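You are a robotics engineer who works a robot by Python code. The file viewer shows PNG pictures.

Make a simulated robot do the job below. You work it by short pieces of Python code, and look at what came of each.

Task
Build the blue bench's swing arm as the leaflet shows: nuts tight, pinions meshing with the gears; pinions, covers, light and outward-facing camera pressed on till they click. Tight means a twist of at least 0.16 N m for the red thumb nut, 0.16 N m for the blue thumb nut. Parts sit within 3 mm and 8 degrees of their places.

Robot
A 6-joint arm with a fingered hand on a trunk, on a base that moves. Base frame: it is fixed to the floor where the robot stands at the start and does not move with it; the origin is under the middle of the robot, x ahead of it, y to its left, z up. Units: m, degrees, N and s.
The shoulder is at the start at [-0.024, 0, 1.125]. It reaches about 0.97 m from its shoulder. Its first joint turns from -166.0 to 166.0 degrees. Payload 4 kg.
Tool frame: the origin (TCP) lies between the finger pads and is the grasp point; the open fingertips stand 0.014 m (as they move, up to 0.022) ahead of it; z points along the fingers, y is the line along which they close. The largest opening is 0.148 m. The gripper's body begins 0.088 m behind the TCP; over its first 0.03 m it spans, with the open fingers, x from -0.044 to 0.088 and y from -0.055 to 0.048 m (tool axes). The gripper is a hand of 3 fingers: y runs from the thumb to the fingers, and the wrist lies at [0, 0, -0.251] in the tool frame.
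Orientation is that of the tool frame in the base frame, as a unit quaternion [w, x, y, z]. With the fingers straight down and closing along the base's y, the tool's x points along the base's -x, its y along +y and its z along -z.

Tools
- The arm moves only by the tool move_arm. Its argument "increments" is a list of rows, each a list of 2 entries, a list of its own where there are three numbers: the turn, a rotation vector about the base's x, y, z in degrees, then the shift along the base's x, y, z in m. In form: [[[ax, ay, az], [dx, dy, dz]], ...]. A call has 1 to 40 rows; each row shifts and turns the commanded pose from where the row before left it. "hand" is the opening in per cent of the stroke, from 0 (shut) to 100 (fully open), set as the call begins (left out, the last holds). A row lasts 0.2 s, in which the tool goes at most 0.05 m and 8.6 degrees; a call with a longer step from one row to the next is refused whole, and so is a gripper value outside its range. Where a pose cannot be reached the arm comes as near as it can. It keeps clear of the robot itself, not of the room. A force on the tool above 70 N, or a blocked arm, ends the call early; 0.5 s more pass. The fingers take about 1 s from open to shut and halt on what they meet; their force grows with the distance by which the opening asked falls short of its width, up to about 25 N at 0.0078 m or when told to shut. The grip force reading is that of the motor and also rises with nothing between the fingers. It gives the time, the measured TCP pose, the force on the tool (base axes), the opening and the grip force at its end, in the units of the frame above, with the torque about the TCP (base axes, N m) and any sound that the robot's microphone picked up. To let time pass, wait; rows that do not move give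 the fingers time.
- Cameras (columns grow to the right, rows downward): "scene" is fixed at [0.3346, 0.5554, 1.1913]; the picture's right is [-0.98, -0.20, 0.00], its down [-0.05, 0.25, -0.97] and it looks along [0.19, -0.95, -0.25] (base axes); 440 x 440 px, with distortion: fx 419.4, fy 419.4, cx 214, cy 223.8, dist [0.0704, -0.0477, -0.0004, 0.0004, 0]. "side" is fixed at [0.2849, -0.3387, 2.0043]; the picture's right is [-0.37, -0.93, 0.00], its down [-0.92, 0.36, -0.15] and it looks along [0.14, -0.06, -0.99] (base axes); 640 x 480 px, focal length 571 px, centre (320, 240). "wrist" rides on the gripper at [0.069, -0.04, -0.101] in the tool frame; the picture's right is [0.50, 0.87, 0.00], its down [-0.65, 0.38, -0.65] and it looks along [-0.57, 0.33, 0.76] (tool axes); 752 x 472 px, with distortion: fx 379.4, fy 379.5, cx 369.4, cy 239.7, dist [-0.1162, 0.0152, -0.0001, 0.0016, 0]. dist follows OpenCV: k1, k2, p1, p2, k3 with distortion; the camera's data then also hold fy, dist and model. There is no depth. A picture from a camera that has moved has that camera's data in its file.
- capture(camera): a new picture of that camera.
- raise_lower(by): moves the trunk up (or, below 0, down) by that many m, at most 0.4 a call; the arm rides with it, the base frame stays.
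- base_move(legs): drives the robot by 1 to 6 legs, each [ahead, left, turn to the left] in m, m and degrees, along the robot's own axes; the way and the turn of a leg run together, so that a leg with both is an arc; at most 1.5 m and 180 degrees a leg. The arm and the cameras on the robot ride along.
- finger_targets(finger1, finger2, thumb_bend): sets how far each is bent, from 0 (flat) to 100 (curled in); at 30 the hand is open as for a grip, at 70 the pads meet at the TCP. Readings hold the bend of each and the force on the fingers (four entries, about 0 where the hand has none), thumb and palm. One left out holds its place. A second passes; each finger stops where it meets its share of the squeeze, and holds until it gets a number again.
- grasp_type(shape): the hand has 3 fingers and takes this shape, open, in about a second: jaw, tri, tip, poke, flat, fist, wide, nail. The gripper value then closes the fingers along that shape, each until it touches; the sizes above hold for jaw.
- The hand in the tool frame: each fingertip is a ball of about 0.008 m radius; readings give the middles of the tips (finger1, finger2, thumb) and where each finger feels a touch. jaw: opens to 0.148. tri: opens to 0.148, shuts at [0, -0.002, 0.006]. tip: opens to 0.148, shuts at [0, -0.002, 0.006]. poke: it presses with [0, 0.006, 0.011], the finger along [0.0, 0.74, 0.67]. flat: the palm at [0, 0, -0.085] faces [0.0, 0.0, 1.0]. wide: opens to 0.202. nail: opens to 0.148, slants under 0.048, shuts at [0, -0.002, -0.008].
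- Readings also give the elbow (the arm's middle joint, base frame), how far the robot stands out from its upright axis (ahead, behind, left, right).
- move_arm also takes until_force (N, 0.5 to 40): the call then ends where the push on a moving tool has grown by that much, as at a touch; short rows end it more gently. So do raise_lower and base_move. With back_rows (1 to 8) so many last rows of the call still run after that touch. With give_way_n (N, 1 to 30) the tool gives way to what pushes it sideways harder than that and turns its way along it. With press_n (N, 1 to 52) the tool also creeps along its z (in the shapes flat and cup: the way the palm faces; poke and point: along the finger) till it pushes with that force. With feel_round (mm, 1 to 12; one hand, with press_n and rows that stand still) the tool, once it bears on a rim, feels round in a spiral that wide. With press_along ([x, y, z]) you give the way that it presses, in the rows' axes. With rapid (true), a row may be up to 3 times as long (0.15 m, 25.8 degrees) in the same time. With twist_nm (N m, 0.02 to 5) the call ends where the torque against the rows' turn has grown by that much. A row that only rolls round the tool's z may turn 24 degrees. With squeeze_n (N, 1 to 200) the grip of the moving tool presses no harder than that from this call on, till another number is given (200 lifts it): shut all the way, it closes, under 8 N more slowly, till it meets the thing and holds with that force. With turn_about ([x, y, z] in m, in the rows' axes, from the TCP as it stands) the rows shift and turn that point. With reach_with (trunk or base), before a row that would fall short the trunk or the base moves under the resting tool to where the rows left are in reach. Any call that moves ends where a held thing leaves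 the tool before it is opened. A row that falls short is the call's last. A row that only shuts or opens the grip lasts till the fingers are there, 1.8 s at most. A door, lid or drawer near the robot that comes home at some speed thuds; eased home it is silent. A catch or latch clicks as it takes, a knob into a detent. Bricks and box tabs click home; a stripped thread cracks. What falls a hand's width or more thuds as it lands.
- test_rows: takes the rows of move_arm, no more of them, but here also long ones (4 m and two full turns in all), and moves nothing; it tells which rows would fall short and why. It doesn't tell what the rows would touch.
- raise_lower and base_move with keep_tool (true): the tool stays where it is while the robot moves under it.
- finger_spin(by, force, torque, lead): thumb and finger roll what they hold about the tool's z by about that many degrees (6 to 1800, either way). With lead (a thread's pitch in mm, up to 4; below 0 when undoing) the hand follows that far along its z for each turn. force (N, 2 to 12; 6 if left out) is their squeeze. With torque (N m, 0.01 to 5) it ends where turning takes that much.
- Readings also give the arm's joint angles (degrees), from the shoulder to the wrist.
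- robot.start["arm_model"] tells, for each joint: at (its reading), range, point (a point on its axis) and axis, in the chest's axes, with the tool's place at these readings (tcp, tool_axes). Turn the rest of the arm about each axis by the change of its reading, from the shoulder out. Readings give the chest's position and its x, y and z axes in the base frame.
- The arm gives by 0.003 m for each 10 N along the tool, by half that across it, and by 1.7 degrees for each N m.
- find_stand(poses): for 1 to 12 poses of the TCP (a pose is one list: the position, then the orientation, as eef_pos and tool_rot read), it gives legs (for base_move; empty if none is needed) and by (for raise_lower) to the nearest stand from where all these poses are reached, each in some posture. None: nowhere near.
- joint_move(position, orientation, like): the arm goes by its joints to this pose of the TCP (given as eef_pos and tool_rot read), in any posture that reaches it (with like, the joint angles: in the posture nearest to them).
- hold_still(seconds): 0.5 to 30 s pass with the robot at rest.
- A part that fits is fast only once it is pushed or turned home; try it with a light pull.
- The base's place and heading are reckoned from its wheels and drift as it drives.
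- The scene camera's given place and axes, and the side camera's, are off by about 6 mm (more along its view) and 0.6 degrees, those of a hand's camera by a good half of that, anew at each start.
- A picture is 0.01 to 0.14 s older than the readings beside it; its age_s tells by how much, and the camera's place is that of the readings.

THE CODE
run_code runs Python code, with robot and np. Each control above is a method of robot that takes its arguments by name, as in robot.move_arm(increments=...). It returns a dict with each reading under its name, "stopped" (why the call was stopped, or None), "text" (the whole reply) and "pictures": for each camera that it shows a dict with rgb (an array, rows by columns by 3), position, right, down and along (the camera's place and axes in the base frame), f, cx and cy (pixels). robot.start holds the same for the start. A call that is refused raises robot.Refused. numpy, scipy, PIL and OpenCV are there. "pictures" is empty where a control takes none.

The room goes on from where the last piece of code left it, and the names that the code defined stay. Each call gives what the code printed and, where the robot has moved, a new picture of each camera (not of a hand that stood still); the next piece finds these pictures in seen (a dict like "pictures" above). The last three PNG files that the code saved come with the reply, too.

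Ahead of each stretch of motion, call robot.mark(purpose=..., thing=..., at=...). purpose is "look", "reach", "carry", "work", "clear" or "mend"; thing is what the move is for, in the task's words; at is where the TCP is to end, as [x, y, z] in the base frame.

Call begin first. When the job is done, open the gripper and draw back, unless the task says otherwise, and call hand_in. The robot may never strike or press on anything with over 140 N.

Request:
begin()

```text
The code runs in /workdir/runs/start0.
t: 0.0
eef_pos: [0.2079, -0.3684, 1.1352]
tool_rot: [0.0, 0.0, 1.0, 0.0]
wrist_force: [-0.4, -0.2, 0.1]
moment: [0.01, 0.01, 0.02]
opening: 0.1478
gripper_force: 0.0
shape: jaw
bend: [30.0, 30.0, 30.0]
finger forces: [0.0, 0.0, 0.1, 0.0, 0.0, 0.0]
fingertips: [[0.0714, 0.0414, 0.0061], [-0.071, 0.0414, 0.0062], [0.0006, -0.0819, 0.0067]]
joint angles: [62.1, 6.2, 0.0, 103.3, 7.3, 67.1, -154.8]
elbow: [0.0576, -0.0685, 1.4885]
trunk travel left (down, up): [-0.275, 0.042]
robot x, y, heading: [0.0024, -0.0005, 0.1]
stands out: [0.29, 0.278, 0.353, 0.459]
chest position: [-0.0537, -0.0005, 1.1295]
chest axes: [[0.9912, 0.0, -0.1322], [0.0, 1.0, 0.0], [0.1322, 0.0, 0.9912]]
at 0 s; pictures: scene, wrist, side
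```

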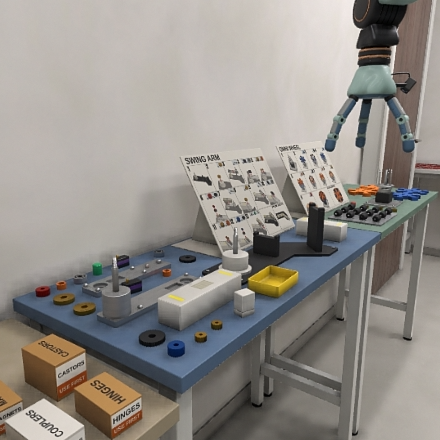

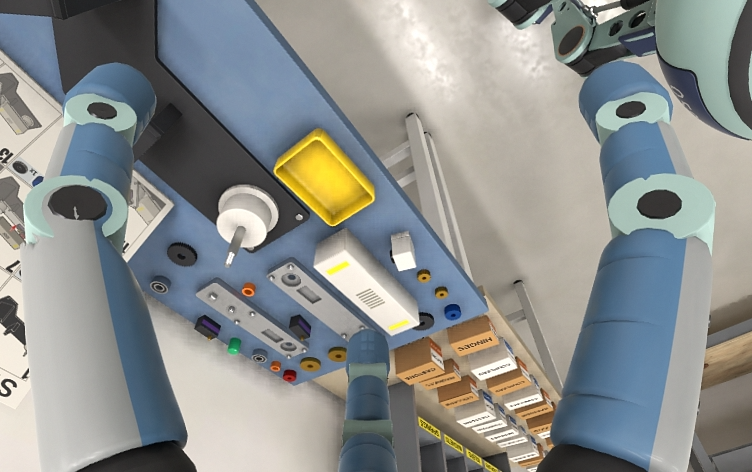

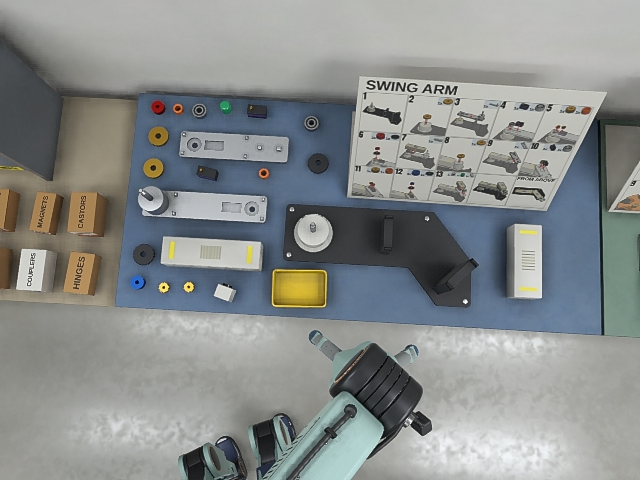

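```python
import numpy as np, cv2, os
from PIL import Image
print(robot.start.keys())
print(robot.start['arm_model'])
for k,v in robot.start['pictures'].items():
    print(k,{a:b for a,b in v.items() if a!='rgb'}, v['rgb'].shape)
def crop(img,x0,y0,x1,y1,s,name):
    im=Image.fromarray(np.array(img)[y0:y1,x0:x1]).resize((int((x1-x0)*s),int((y1-y0)*s)),Image.LANCZOS); im.save(name)
P=robot.start['pictures']
crop(P['side']['rgb'],340,65,620,220,5,'a.png')
crop(P['side']['rgb'],110,85,350,320,5,'b.png')
crop(P['scene']['rgb'],170,135,300,260,9,'c.png')
print(os.getcwd(), os.listdir('.'))
```

```text
dict_keys(['stopped', 'text', 't', 'eef_pos', 'tool_rot', 'wrist_force', 'moment', 'opening', 'gripper_force', 'shape', 'bend', 'finger forces', 'fingertips', 'joint angles', 'elbow', 'trunk travel left (down, up)', 'robot x, y, heading', 'stands out', 'chest position', 'chest axes', 'pictures', 'arm_model'])
{'at': [62.11, 6.16, 0.0, 103.33, 7.32, 67.09, -154.77], 'range': [[-164.0, 164.0], [-84.0, 118.0], [0.0, 0.0], [2.0, 147.0], [-164.0, 164.0], [-115.0, 115.0], [-172.0, 172.0]], 'point': [[0.03, 0.0, -0.1675], [0.03, 0.0, 0.0], [0.0356, -0.0107, 0.1117], [0.0665, -0.0689, 0.3682], [0.1212, -0.1723, 0.3671], [0.2249, -0.3681, 0.2887], [0.2341, -0.3681, 0.2193]], 'axis': [[0.0, 0.0, -1.0], [0.8838, 0.4679, 0.0], [0.0, 0.0, 0.0], [0.8838, 0.4679, 0.0], [0.441, -0.8332, -0.3336], [0.8965, 0.4265, 0.1201], [0.1328, 0.0, -0.9911]], 'slides': [False, False, False, False, False, False, False], 'tcp': [0.2581, -0.3681, 0.0402], 'tool_axes': [[-0.9911, -0.0002, -0.1328], [-0.0002, 1.0, -0.0001], [0.1328, 0.0, -0.9911]]}
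scene {'position': array([0.3346, 0.5554, 1.1913]), 'right': array([-0.9797, -0.2006,  0.    ]), 'down': array([-0.0505,  0.2466, -0.9678]), 'along': array([ 0.1942, -0.9481, -0.2517]), 'f': 419.4, 'cx': 214.0, 'cy': 223.8, 'fy': 419.4, 'dist': array([ 0.0704, -0.0477, -0.0004,  0.0004,  0.    ]), 'model': 'radial', 'age_s': 0.027} (440, 440, 3)
wrist {'position': array([ 0.1387, -0.4078,  1.2329]), 'right': array([-0.5001,  0.866 ,  0.0013]), 'down': array([0.6559, 0.3777, 0.6537]), 'along': array([ 0.5656,  0.3277, -0.7569]), 'f': 379.4, 'cx': 369.4, 'cy': 239.7, 'fy': 379.5, 'dist': array([-1.162e-01,  1.520e-02, -1.000e-04,  1.600e-03,  0.000e+00]), 'model': 'radial', 'age_s': 0.045} (472, 752, 3)
side {'position': array([ 0.2849, -0.3387,  2.0043]), 'right': array([-0.3666, -0.9304,  0.    ]), 'down': array([-0.9193,  0.3622, -0.1541]), 'along': array([ 0.1434, -0.0565, -0.9881]), 'f': 571.0, 'cx': 320.0, 'cy': 240.0, 'age_s': 0.033} (480, 640, 3)
/workdir/runs/start0 ['now.json', '.link', '.new', 'a.png', '.mark', 'c.png', '.shown', 'printed.txt', 'pics', 'b.png']
at 0 s; pictures: a.png, b.png, c.png
```

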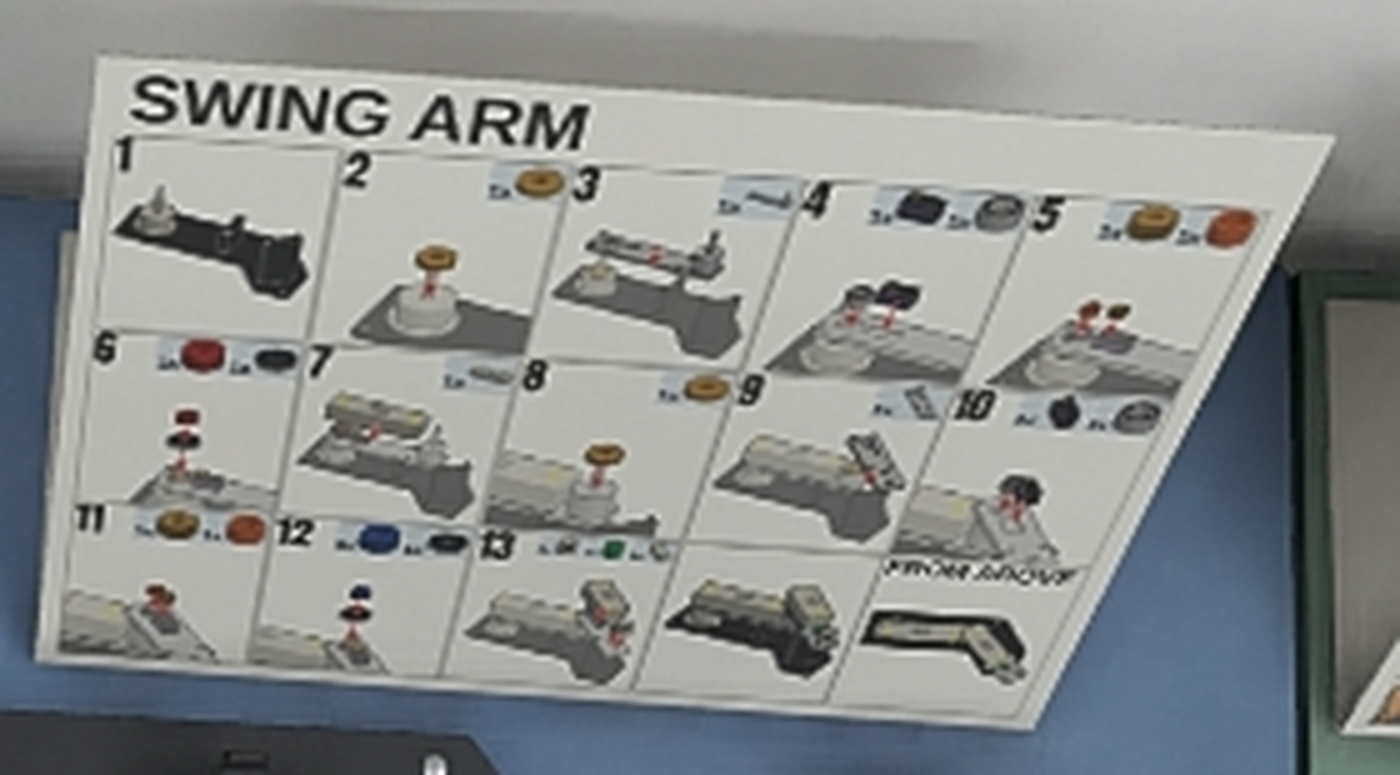

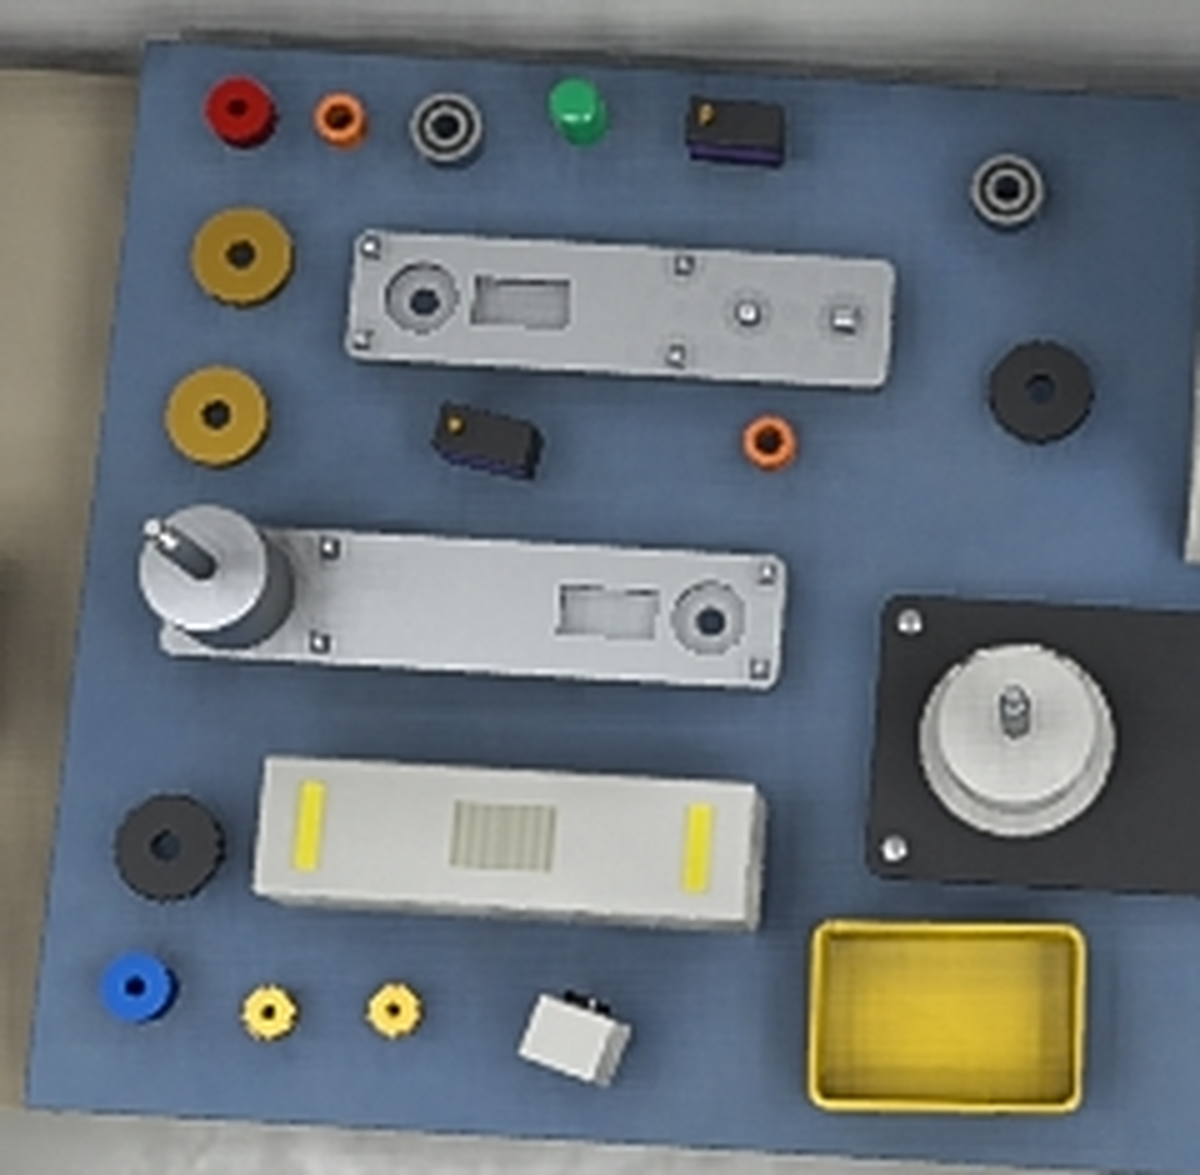

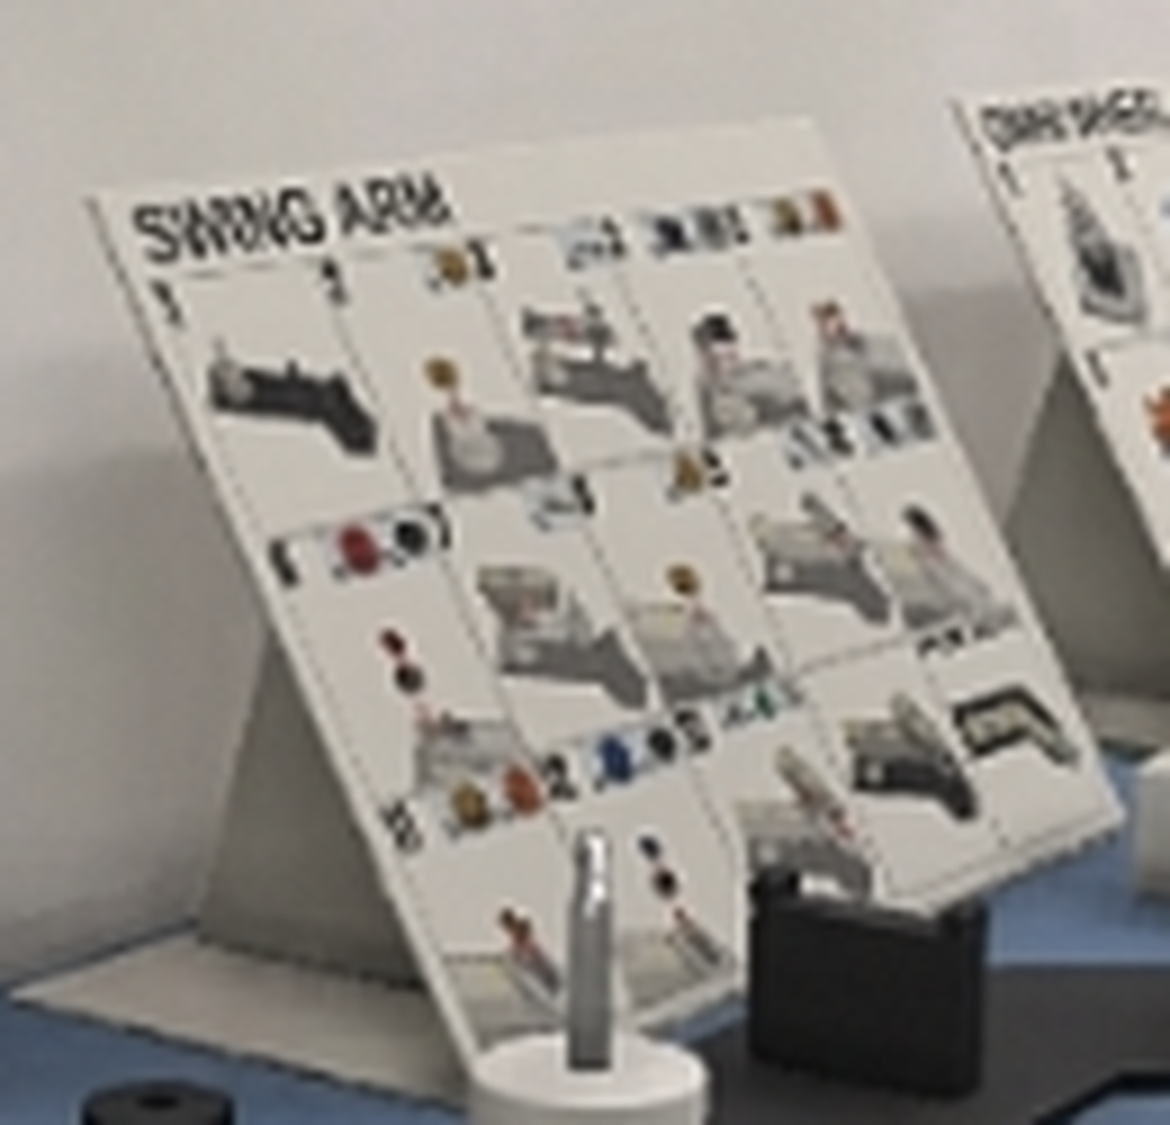

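```python
lib = r'''
import numpy as np, cv2, os
from PIL import Image, ImageDraw
from scipy.spatial.transform import Rotation as Rot
def crop(img,x0,y0,x1,y1,s,name,grid=0):
    a=np.array(img)
    x0=max(0,int(x0));y0=max(0,int(y0));x1=min(a.shape[1],int(x1));y1=min(a.shape[0],int(y1))
    im=Image.fromarray(a[y0:y1,x0:x1].astype(np.uint8)).resize((int((x1-x0)*s),int((y1-y0)*s)),Image.BICUBIC)
    if grid:
        d=ImageDraw.Draw(im)
        for x in range((x0//grid+1)*grid,x1,grid):
            X=(x-x0+0.5)*s; d.line([(X,0),(X,8)],fill=(255,0,255)); d.text((X+2,8),str(x),fill=(255,0,255))
            for y in range((y0//grid+1)*grid,y1,grid):
                Y=(y-y0+0.5)*s; d.line([(X-2,Y),(X+2,Y)],fill=(255,0,255)); d.line([(X,Y-2),(X,Y+2)],fill=(255,0,255))
        for y in range((y0//grid+1)*grid,y1,grid):
            Y=(y-y0+0.5)*s; d.line([(0,Y),(8,Y)],fill=(255,0,255)); d.text((10,Y-5),str(y),fill=(255,0,255))
    if name: im.save(name)
    return im
def Kd(c):
    K=np.array([[c['f'],0,c['cx']],[0,c.get('fy',c['f']),c['cy']],[0,0,1.]])
    d=np.array(c.get('dist',np.zeros(5)),float)
    return K,d
def Rc(c):
    R=np.array([c['right'],c['down'],c['along']],float).T
    u,s,vt=np.linalg.svd(R); return u@vt
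def ray(c,uv):
    K,d=Kd(c)
    p=cv2.undistortPointsIter(np.array(uv,float).reshape(-1,1,2),K,d,None,None,(cv2.TERM_CRITERIA_COUNT|cv2.TERM_CRITERIA_EPS,50,1e-9)).reshape(-1,2)
    v=np.c_[p,np.ones(len(p))]@Rc(c).T
    v/=np.linalg.norm(v,axis=1,keepdims=True)
    return v if np.ndim(uv)>1 else v[0]
def proj(c,X):
    K,d=Kd(c); X=np.array(X,float)
    Xc=(X.reshape(-1,3)-c['position'])@Rc(c)
    x=Xc[:,0]/Xc[:,2];y=Xc[:,1]/Xc[:,2];r2=x*x+y*y
    k=1+d[0]*r2+d[1]*r2*r2+d[4]*r2**3
    xd=x*k+2*d[2]*x*y+d[3]*(r2+2*x*x); yd=y*k+d[2]*(r2+2*y*y)+2*d[3]*x*y
    uv=np.c_[K[0,0]*xd+K[0,2],K[1,1]*yd+K[1,2]]
    return uv if X.ndim>1 else uv[0]
def onz(c,uv,z):
    v=ray(c,uv); o=np.array(c['position'])
    if v.ndim==1: return o+v*(z-o[2])/v[2]
    return o+v*((z-o[2])/v[:,2])[:,None]
def tri(*obs):
    A=np.zeros((3,3));b=np.zeros(3)
    for c,uv in obs:
        v=ray(c,uv);M=np.eye(3)-np.outer(v,v);A+=M;b+=M@c['position']
    X=np.linalg.solve(A,b)
    return X,[np.round(proj(c,X)-uv,1) for c,uv in obs]
def q2R(q): return Rot.from_quat([q[1],q[2],q[3],q[0]]).as_matrix()
def R2q(R):
    q=Rot.from_matrix(R).as_quat(); return [float(q[3]),float(q[0]),float(q[1]),float(q[2])]
def Rz(a): return Rot.from_euler('z',a,degrees=True).as_matrix()
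np.set_printoptions(precision=4,suppress=True,linewidth=160)
'''
open('lib.py','w').write(lib); exec(lib)
def avg(cam,n=8):
    ims=[];
    for i in range(n):
        r=robot.capture(camera=cam); c=r['pictures'][cam]; ims.append(c['rgb'].astype(float))
    c=dict(c); c['rgb']=np.mean(ims,0).round().astype(np.uint8); c['sd']=np.std(ims,0).mean(); return c
S0=avg('side',4); C0=avg('scene',4); W0=avg('wrist',4)
print(S0['sd'],C0['sd'],W0['sd'])
crop(C0['rgb'],0,190,380,400,4,'a.png',grid=20)
crop(W0['rgb'],120,100,500,400,4,'b.png',grid=20)
crop(S0['rgb'],260,180,620,340,4,'c.png',grid=20)
```

```text
0.6024749526325766 0.6082334362433137 6.1585084592939525
at 0 s; pictures: a.png, b.png, c.png
```

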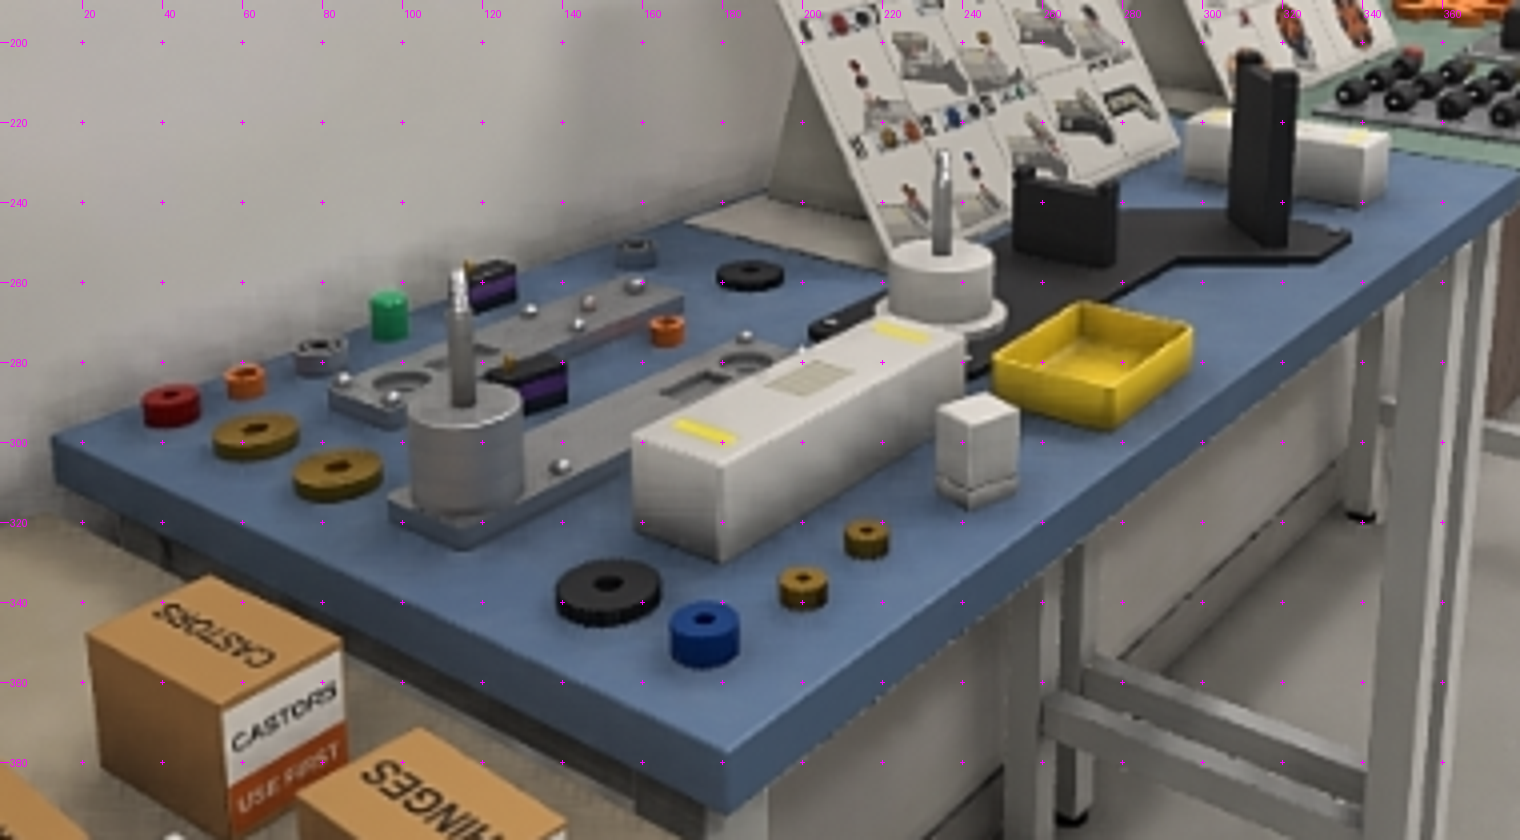

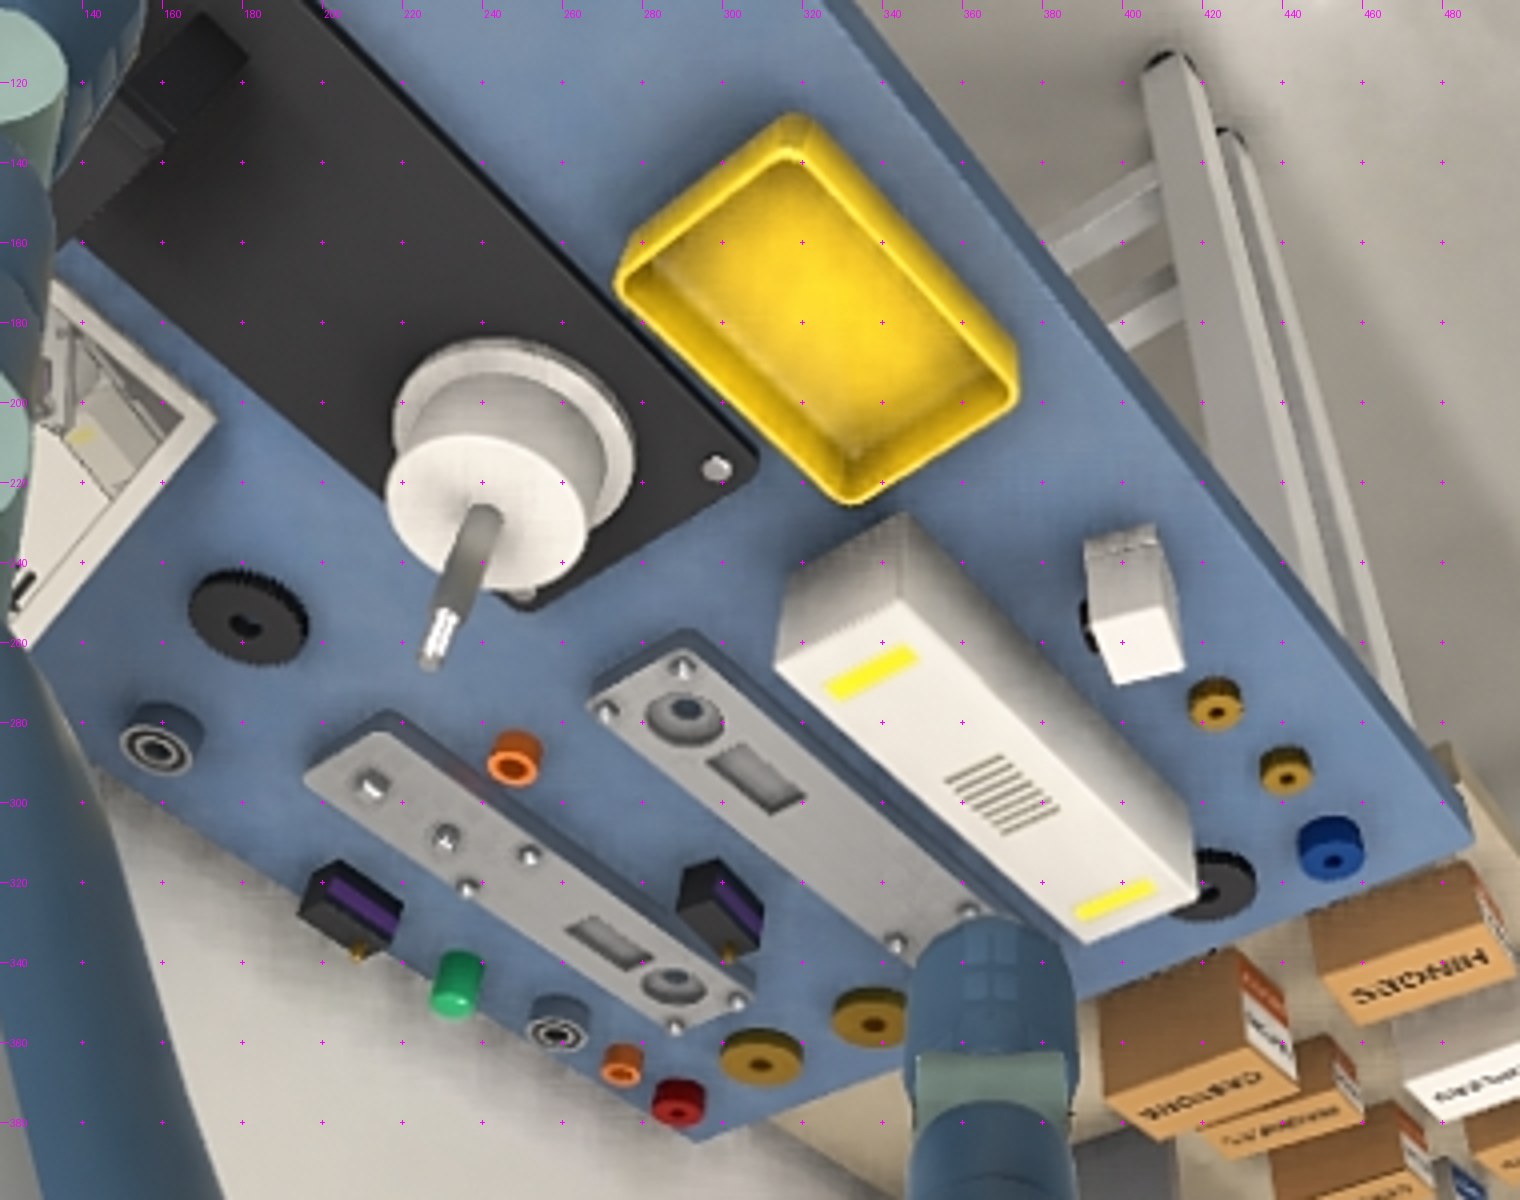

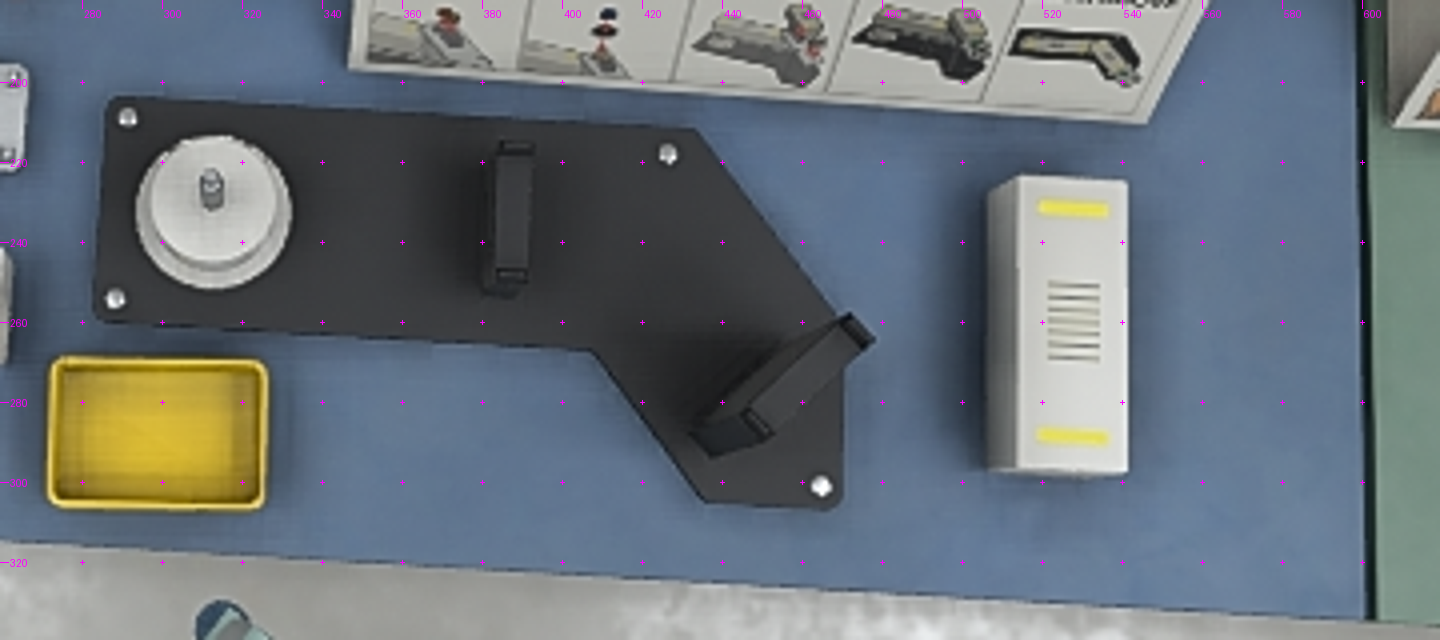

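```python
def s5(X,Y): return (110+X/5-.5,85+Y/5-.5)
def s4(X,Y): return (260+X/4-.5,180+Y/4-.5)
def c4(X,Y): return (X/4-.5,190+Y/4-.5)
def w4(X,Y): return (120+X/4-.5,100+Y/4-.5)
pts={
'red':(s5(237,107),c4(171,394),w4(677,1111)),
'blue':(s5(135,987),c4(705,619),w4(1333,860)),
'gearB':(s5(1040,388),c4(750,268),w4(245,627)),
'gearA':(s5(168,845),c4(609,583),None),
'wash1':(s5(241,254),c4(256,429),w4(761,1064)),
'wash2':(s5(216,414),c4(338,466),w4(873,1024)),
'pin1':(s5(268,1012),c4(803,578),w4(1286,778)),
'pin2':(s5(393,1010),c4(867,530),w4(1216,712)),
'sp1':(s5(340,118),c4(245,372),w4(621,1073)),
'sp2':(s5(769,441),c4(667,321),w4(513,768)),
'brg1':(s5(446,126),c4(320,345),w4(555,1033)),
'brg2':(s5(1007,188),c4(636,243),w4(157,749)),
'light':(s5(574,100),c4(389,298),w4(453,1003)),
'shaft1top':(s4(211,177),c4(943,152),w4(429,661)),
'shaft1base':(s4(212,200),c4(942,252),w4(486,516)),
'shaft2top':(s5(153,528),c4(457,272),None),
'benchNL':(s5(26,1104),c4(729,752),w4(1472,843)),
'benchFL':(s5(148,42),c4(53,437),w4(697,1142)),
}
for k,(s,c,w) in pts.items():
    o=[(S0,s),(C0,c)]+([(W0,w)] if w else [])
    X,res=tri(*o); print(k,X,res, tri((S0,s),(C0,c))[0])
```

```text
red [ 0.8565 -0.1878  0.8324] [array([ 0.8, -0.5]), array([0.4, 0.9]), array([0.5, 1.2])] [ 0.8554 -0.1859  0.8352]
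blue [ 0.5139 -0.0251  0.833 ] [array([ 0.5, -1.2]), array([1.3, 1.1]), array([0.8, 1.1])] [ 0.5135 -0.0235  0.8353]
gearB [ 0.615  -0.4632  0.8268] [array([ 0.1, -0.4]), array([0.5, 0.3]), array([0.2, 0.5])] [ 0.615  -0.4625  0.8276]
gearA [ 0.5652 -0.0535  0.829 ] [array([-0.4, -0.6]), array([0.9, 0.2])] [ 0.5652 -0.0535  0.829 ]
wash1 [ 0.7957 -0.1667  0.8276] [array([ 0.6, -0.5]), array([0.5, 0.7]), array([0.5, 0.9])] [ 0.7949 -0.1652  0.8296]
wash2 [ 0.7328 -0.1341  0.8278] [array([ 0.7, -0.7]), array([0.6, 0.9]), array([0.7, 1. ])] [ 0.7318 -0.1323  0.8303]
pin1 [ 0.4848 -0.0717  0.8288] [array([ 0.6, -1.2]), array([1.2, 0.9]), array([0.8, 1.1])] [ 0.4845 -0.07    0.831 ]
pin2 [ 0.4668 -0.1195  0.8287] [array([ 0.4, -1.1]), array([1. , 0.7]), array([0.8, 0.8])] [ 0.4665 -0.118   0.8304]
sp1 [ 0.837  -0.2266  0.8308] [array([ 0.4, -0.6]), array([0.7, 0.8]), array([0.5, 0.9])] [ 0.8362 -0.2251  0.8329]
sp2 [ 0.6346 -0.3477  0.8307] [array([ 0.2, -0.6]), array([0.6, 0.5]), array([0.3, 0.8])] [ 0.6345 -0.3466  0.832 ]
brg1 [ 0.8159 -0.2684  0.8321] [array([ 0.6, -0.6]), array([0.5, 0.6]), array([0.6, 0.9])] [ 0.815  -0.2666  0.8342]
brg2 [ 0.7007 -0.4821  0.8322] [array([ 0.2, -0.2]), array([0.3, 0.4]), array([0. , 0.8])] [ 0.7006 -0.4812  0.8335]
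light [ 0.8013 -0.3232  0.842 ] [array([ 0.5, -0. ]), array([0.2, 0.6]), array([0.1, 1. ])] [ 0.8009 -0.3222  0.8438]
shaft1top [ 0.4769 -0.3982  0.9316] [array([-0.1, -0.9]), array([0.6, 0.1]), array([0.6, 0. ])] [ 0.4767 -0.3976  0.9317]
shaft1base [ 0.4764 -0.3982  0.8685] [array([ 0.1, -0.7]), array([0.7, 0.3]), array([0.4, 0.8])] [ 0.4766 -0.3972  0.8694]
shaft2top [ 0.6559 -0.1147  0.9406] [array([-0.3, -0.3]), array([0.4, 0.1])] [ 0.6559 -0.1147  0.9406]
benchNL [0.4875 0.0359 0.8181] [array([ 0.7, -1.3]), array([1. , 0.9]), array([1.1, 0.8])] [0.4868 0.0376 0.8206]
benchFL [ 0.9063 -0.1586  0.818 ] [array([ 0.5, -0.4]), array([0.3, 0.4]), array([0.4, 0.5])] [ 0.9054 -0.1574  0.8194]
at 0 s; pictures: none, as the robot has not moved
```

```python
ZB=0.818
e1=onz(S0,s5(26,1104),ZB); e2=onz(S0,s4(1368,621),ZB); print(e1,e2, np.degrees(np.arctan2(*(e1-e2)[[1,0]]))-90)
TH=np.degrees(np.arctan2(*(e1-e2)[[1,0]]))-90
RB=Rz(TH)
def toB(X): return np.array(X)@RB
def frB(X): return np.array(X)@RB.T
L={}
for k,(s,c,w) in pts.items():
    o=[(S0,s),(C0,c)]+([(W0,w)] if w else [])
    L[k]=tri(*o)[0]; print(k,toB(L[k]))
L['coverS']=onz(S0,s4(1073,322),0.86); L['coverL']=onz(S0,s5(503,835),0.86); L['cam']=onz(S0,s5(568,1035),0.855)
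L['servo1']=onz(S0,s5(738,122),0.84);L['servo2']=onz(S0,s5(490,432),0.84)
for k in ['coverS','coverL','cam','servo1','servo2']: print(k,toB(L[k]))
for n,s,c in [('leafTL',(359.5,76),(170+85/9,135+192/9)),('leafTR',(606.5,92),(170+812/9,135+120/9)),('leafBR',(545.5,210),(170+1125/9,135+820/9))]:
    X,r=tri((S0,s),(C0,c)); L[n]=X; print(n,toB(X),r)
def Rdown(yaw): return Rz(yaw)@np.diag([-1,1,-1.])
poses=[list(L[k])+R2q(Rdown(TH)) for k in ['red','blue','brg2','coverS','shaft1top','pin2','light']]
poses=[[float(x) for x in p] for p in poses]
print(robot.find_stand(poses=poses)['text'])
print(robot.find_stand(poses=poses[:1])['text'])
print(robot.find_stand(poses=poses[:3]+poses[4:])['text'])
```

```text
[0.4855 0.0381 0.818 ] [ 0.0627 -0.8713  0.818 ] -24.93603050366714
red [0.8558 0.1908 0.8324]
blue [0.4766 0.1939 0.833 ]
gearB [ 0.753  -0.1608  0.8268]
gearA [0.5351 0.1898 0.829 ]
wash1 [0.7918 0.1843 0.8276]
wash2 [0.721  0.1873 0.8278]
pin1 [0.4699 0.1394 0.8288]
pin2 [0.4737 0.0884 0.8287]
sp1 [0.8545 0.1474 0.8308]
sp2 [ 0.7221 -0.0478  0.8307]
brg1 [0.853  0.1006 0.8321]
brg2 [ 0.8386 -0.1417  0.8322]
light [0.8628 0.0447 0.842 ]
shaft1top [ 0.6003 -0.1601  0.9316]
shaft1base [ 0.5999 -0.1602  0.8685]
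shaft2top [0.6431 0.1726 0.9406]
benchNL [0.4269 0.2381 0.8181]
benchFL [0.8887 0.2382 0.818 ]
coverS [ 0.5636 -0.5971  0.86  ]
coverL [0.5425 0.0441 0.86  ]
cam [0.4639 0.0118 0.855 ]
servo1 [ 0.8578 -0.0248  0.84  ]
servo2 [0.7151 0.0689 0.84  ]
leafTL [ 0.8331 -0.2289  1.0807] [array([-0. , -0.1]), array([0., 0.])]
leafTR [ 0.8302 -0.6539  1.0761] [array([0.3, 0.7]), array([-0.4, -0.1])]
leafBR [ 0.6789 -0.6491  0.8182] [array([-0. , -0.1]), array([0.1, 0. ])]
legs: [[0.225, -0.225, 0.0]]
by: 0.0
legs: [[0.375, -0.3, 0.0], [0.0, 0.0, -15.0]]
by: -0.2
legs: [[0.225, -0.225, 0.0]]
by: 0.0
at 0 s; pictures: scene, wrist, side
```

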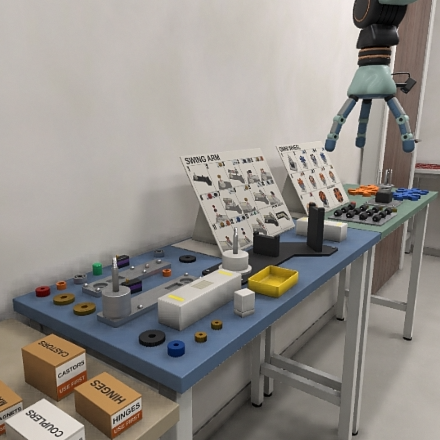

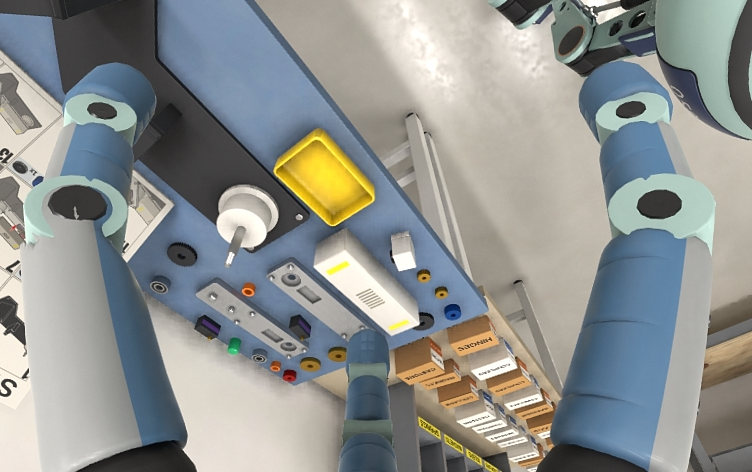

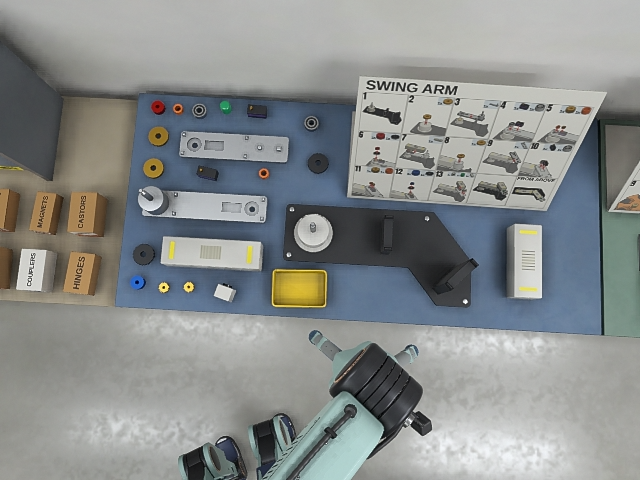

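```python
crop(S0['rgb'],140,320,460,480,4,'a.png',grid=20)
crop(W0['rgb'],380,0,752,340,3,'b.png',grid=20)
crop(C0['rgb'],160,180,440,440,4,'c.png',grid=20)
for z in [0.05,0.2,0.4,0.8]:
    print(z,onz(S0,(212,460),z),onz(S0,(272,440),z),onz(W0,(572,42),z),onz(W0,(520,10),z))
print('legs', toB(onz(W0,(412,115),0)),toB(onz(W0,(427,133),0)), toB(onz(C0,(268,395),0)), toB(onz(C0,(339,319),0)))
```

```text
0.05 [0.0209 0.1446 0.05  ] [ 0.0077 -0.06    0.05  ] [0.0485 0.2374 0.05  ] [0.0695 0.0437 0.05  ]
0.2 [0.0412 0.1075 0.2   ] [ 0.029  -0.0814  0.2   ] [0.0599 0.1556 0.2   ] [ 0.0783 -0.0136  0.2   ]
0.4 [0.0682 0.058  0.4   ] [ 0.0574 -0.1099  0.4   ] [0.0752 0.0465 0.4   ] [ 0.09   -0.0899  0.4   ]
0.8 [ 0.1222 -0.0409  0.8   ] [ 0.1141 -0.167   0.8   ] [ 0.1057 -0.1717  0.8   ] [ 0.1134 -0.2426  0.8   ]
legs [ 0.4705  0.188  -0.    ] [0.4616 0.2743 0.    ] [ 0.8349 -0.7863  0.    ] [ 0.8423 -1.6594  0.    ]
at 0 s; pictures: a.png, b.png, c.png
```

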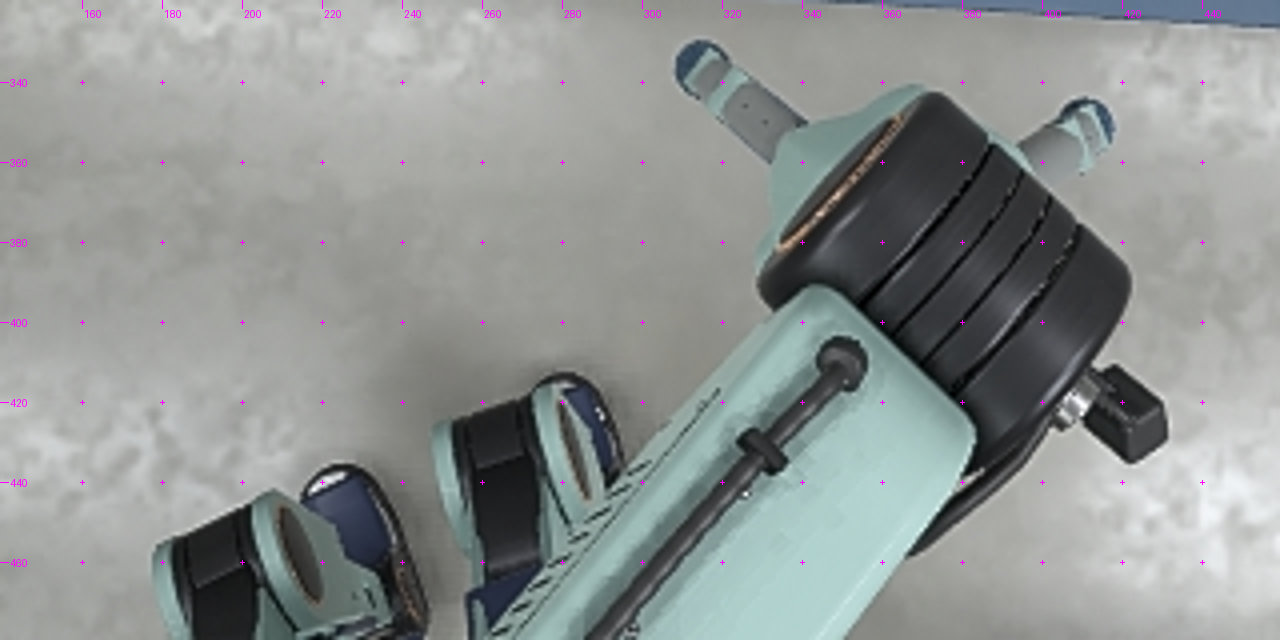

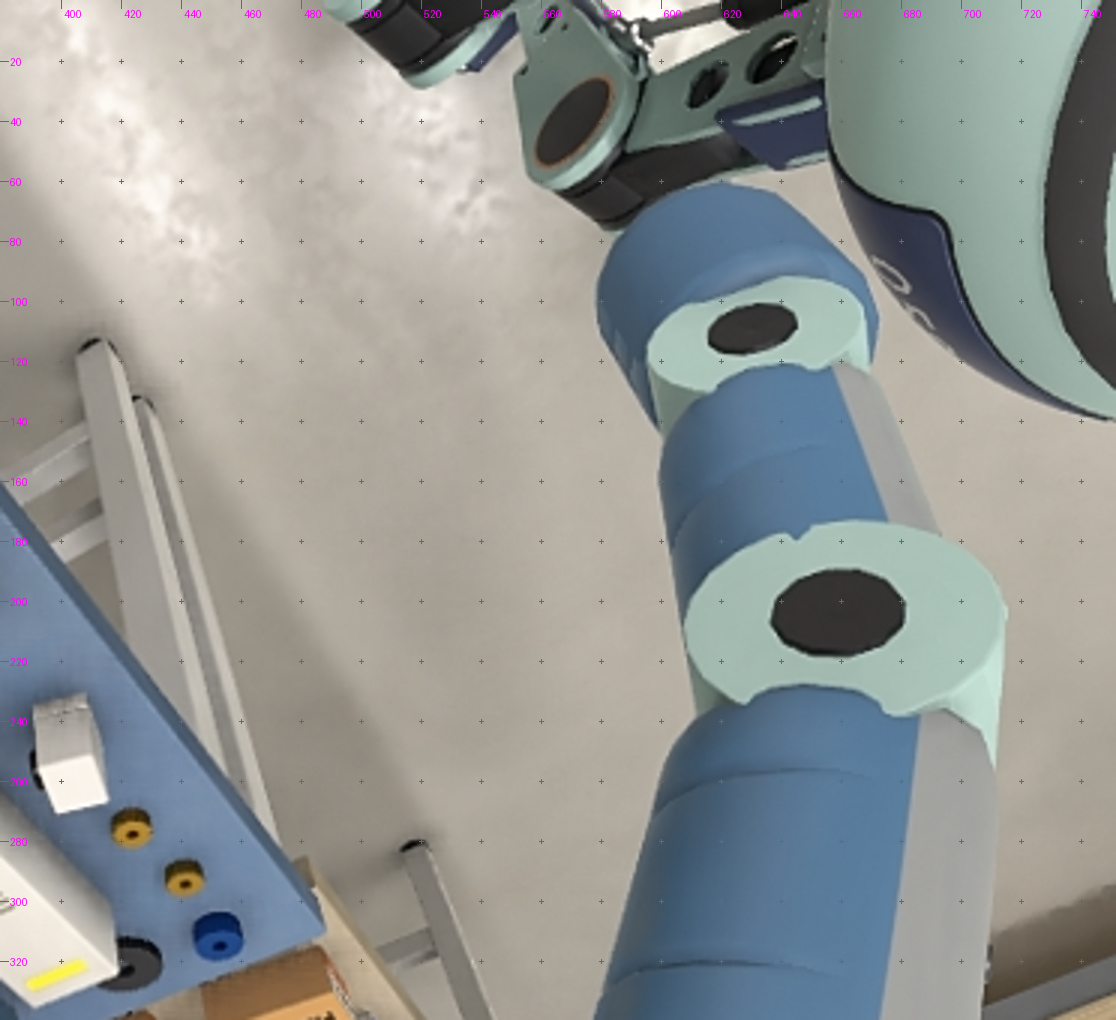

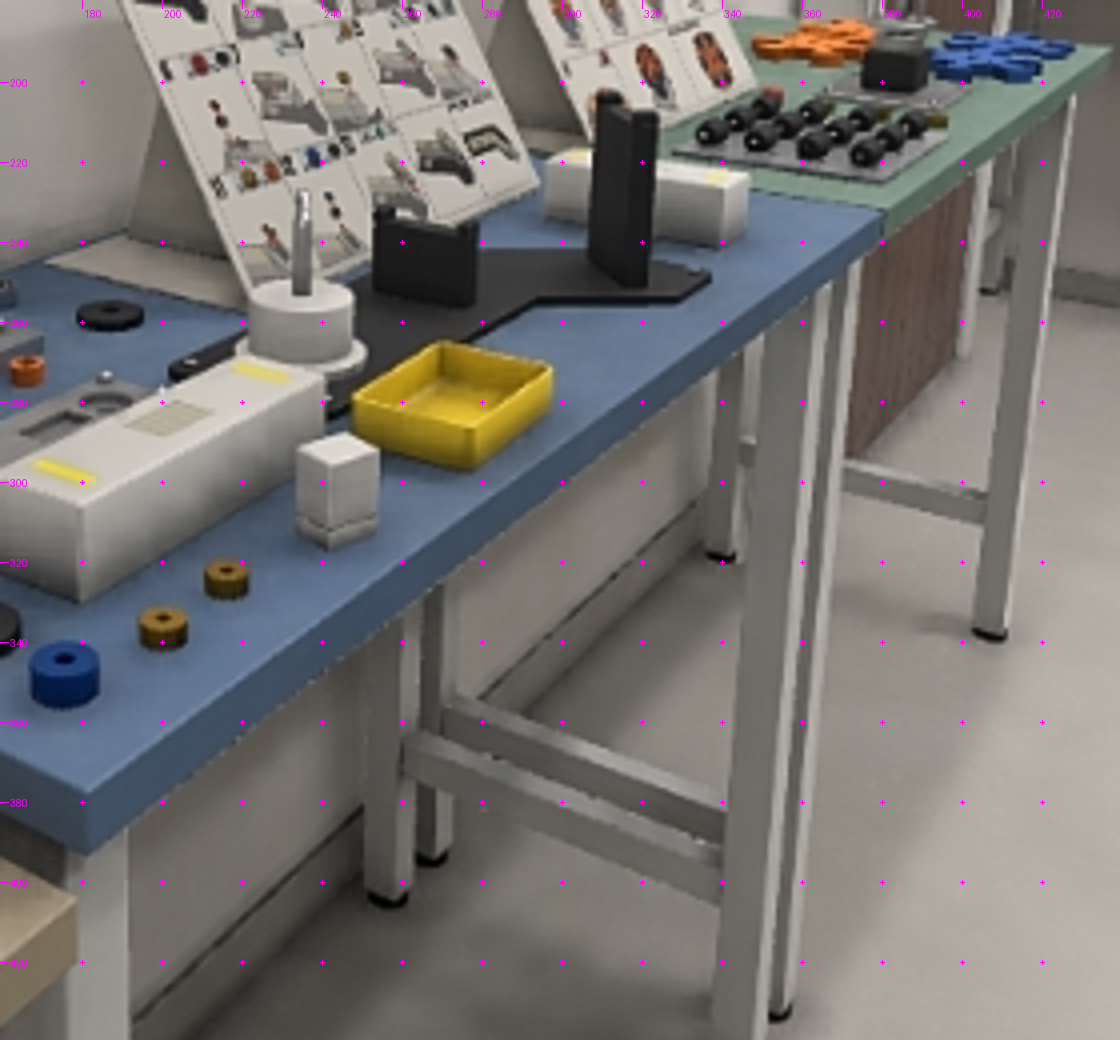

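```python
for uv in [(655,5),(655,30),(657,52),(670,80),(690,105),(715,125),(748,140)]:
    v=ray(W0,uv);o=W0['position']
    print(uv,[np.round(o+v*(y-o[1])/v[1],3) for y in (-0.15,-0.08,0,0.08)])
print(tri((S0,(201,458)),(W0,(585,70))))
for uv in [(560,60),(585,76),(520,28)]:
    v=ray(W0,uv);o=W0['position']
    print(uv,[np.round(o+v*(y-o[1])/v[1],3) for y in (-0.1,0.1,0.15)])
```

```text
(655, 5) [array([ 0.036, -0.15 ,  0.842]), array([ 0.008, -0.08 ,  0.735]), array([-0.023,  0.   ,  0.614]), array([-0.055,  0.08 ,  0.492])]
(655, 30) [array([ 0.057, -0.15 ,  0.869]), array([ 0.035, -0.08 ,  0.77 ]), array([0.01 , 0.   , 0.657]), array([-0.015,  0.08 ,  0.544])]
(657, 52) [array([ 0.074, -0.15 ,  0.894]), array([ 0.056, -0.08 ,  0.802]), array([0.036, 0.   , 0.697]), array([0.016, 0.08 , 0.591])]
(670, 80) [array([ 0.088, -0.15 ,  0.933]), array([ 0.075, -0.08 ,  0.851]), array([ 0.059, -0.   ,  0.758]), array([0.043, 0.08 , 0.665])]
(690, 105) [array([ 0.096, -0.15 ,  0.969]), array([ 0.085, -0.08 ,  0.898]), array([0.072, 0.   , 0.816]), array([0.059, 0.08 , 0.734])]
(715, 125) [array([ 0.099, -0.15 ,  1.001]), array([ 0.088, -0.08 ,  0.938]), array([0.075, 0.   , 0.865]), array([0.063, 0.08 , 0.793])]
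(748, 140) [array([ 0.095, -0.15 ,  1.029]), array([ 0.083, -0.08 ,  0.974]), array([0.07, 0.  , 0.91]), array([0.056, 0.08 , 0.847])]
(array([0.1003, 0.0575, 0.4952]), [array([-0.2, -1.9]), array([ 2.2, -1.5])])
(560, 60) [array([ 0.124, -0.1  ,  0.675]), array([0.114, 0.1  , 0.313]), array([0.112, 0.15 , 0.222])]
(585, 76) [array([ 0.122, -0.1  ,  0.753]), array([0.111, 0.1  , 0.441]), array([0.108, 0.15 , 0.363])]
(520, 28) [array([ 0.118, -0.1  ,  0.481]), array([ 0.105,  0.1  , -0.007]), array([ 0.101,  0.15 , -0.129])]
at 0 s; pictures: none, as the robot has not moved
```

```python
tgt=frB([0.255,-0.035,0]); th=np.radians(TH)
d=tgt[:2]-np.array([0.0024,-0.0005])
V=np.array([[np.sin(th),-(1-np.cos(th))],[1-np.cos(th),np.sin(th)]])/th
al=np.linalg.solve(V,d); print(al)
endp=tgt+Rz(TH)@np.array([0.2055,-0.368,1.135])
robot.mark(purpose='reach',thing="blue bench's swing arm parts",at=[float(x) for x in endp])
r=robot.base_move(legs=[[float(al[0]),float(al[1]),float(TH)]])
print(r['text'])
print(toB(r['eef_pos']), toB(list(r['robot x, y, heading'][:2])+[0]))
```

```text
[ 0.2409 -0.09  ]
t: 2.2
eef_pos: [0.2524, -0.561, 1.1346]
tool_rot: [-0.001, 0.215, 0.977, 0.0]
wrist_force: [0.7, -0.5, -0.4]
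moment: [0.02, 0.02, -0.02]
opening: 0.1478
gripper_force: 0.0
shape: jaw
bend: [30.0, 30.0, 30.0]
finger forces: [0.0, 0.0, 0.0, 0.0, 0.0, 0.0]
fingertips: [[0.0714, 0.0414, 0.0061], [-0.071, 0.0414, 0.0062], [0.0006, -0.0819, 0.0067]]
joint angles: [62.1, 6.2, 0.0, 103.3, 7.3, 67.1, -154.8]
elbow: [0.2442, -0.2282, 1.4864]
trunk travel left (down, up): [-0.275, 0.042]
robot x, y, heading: [0.2168, -0.1416, -24.8]
stands out: [0.29, 0.278, 0.353, 0.459]
chest position: [0.1681, -0.118, 1.13]
chest axes: [[0.8997, -0.4159, -0.1327], [0.4196, 0.9077, 0.0001], [0.1204, -0.0557, 0.9912]]
[ 0.4654 -0.4023  1.1346] [ 0.2563 -0.037   0.    ]
at 2 s; pictures: scene, wrist, side
```

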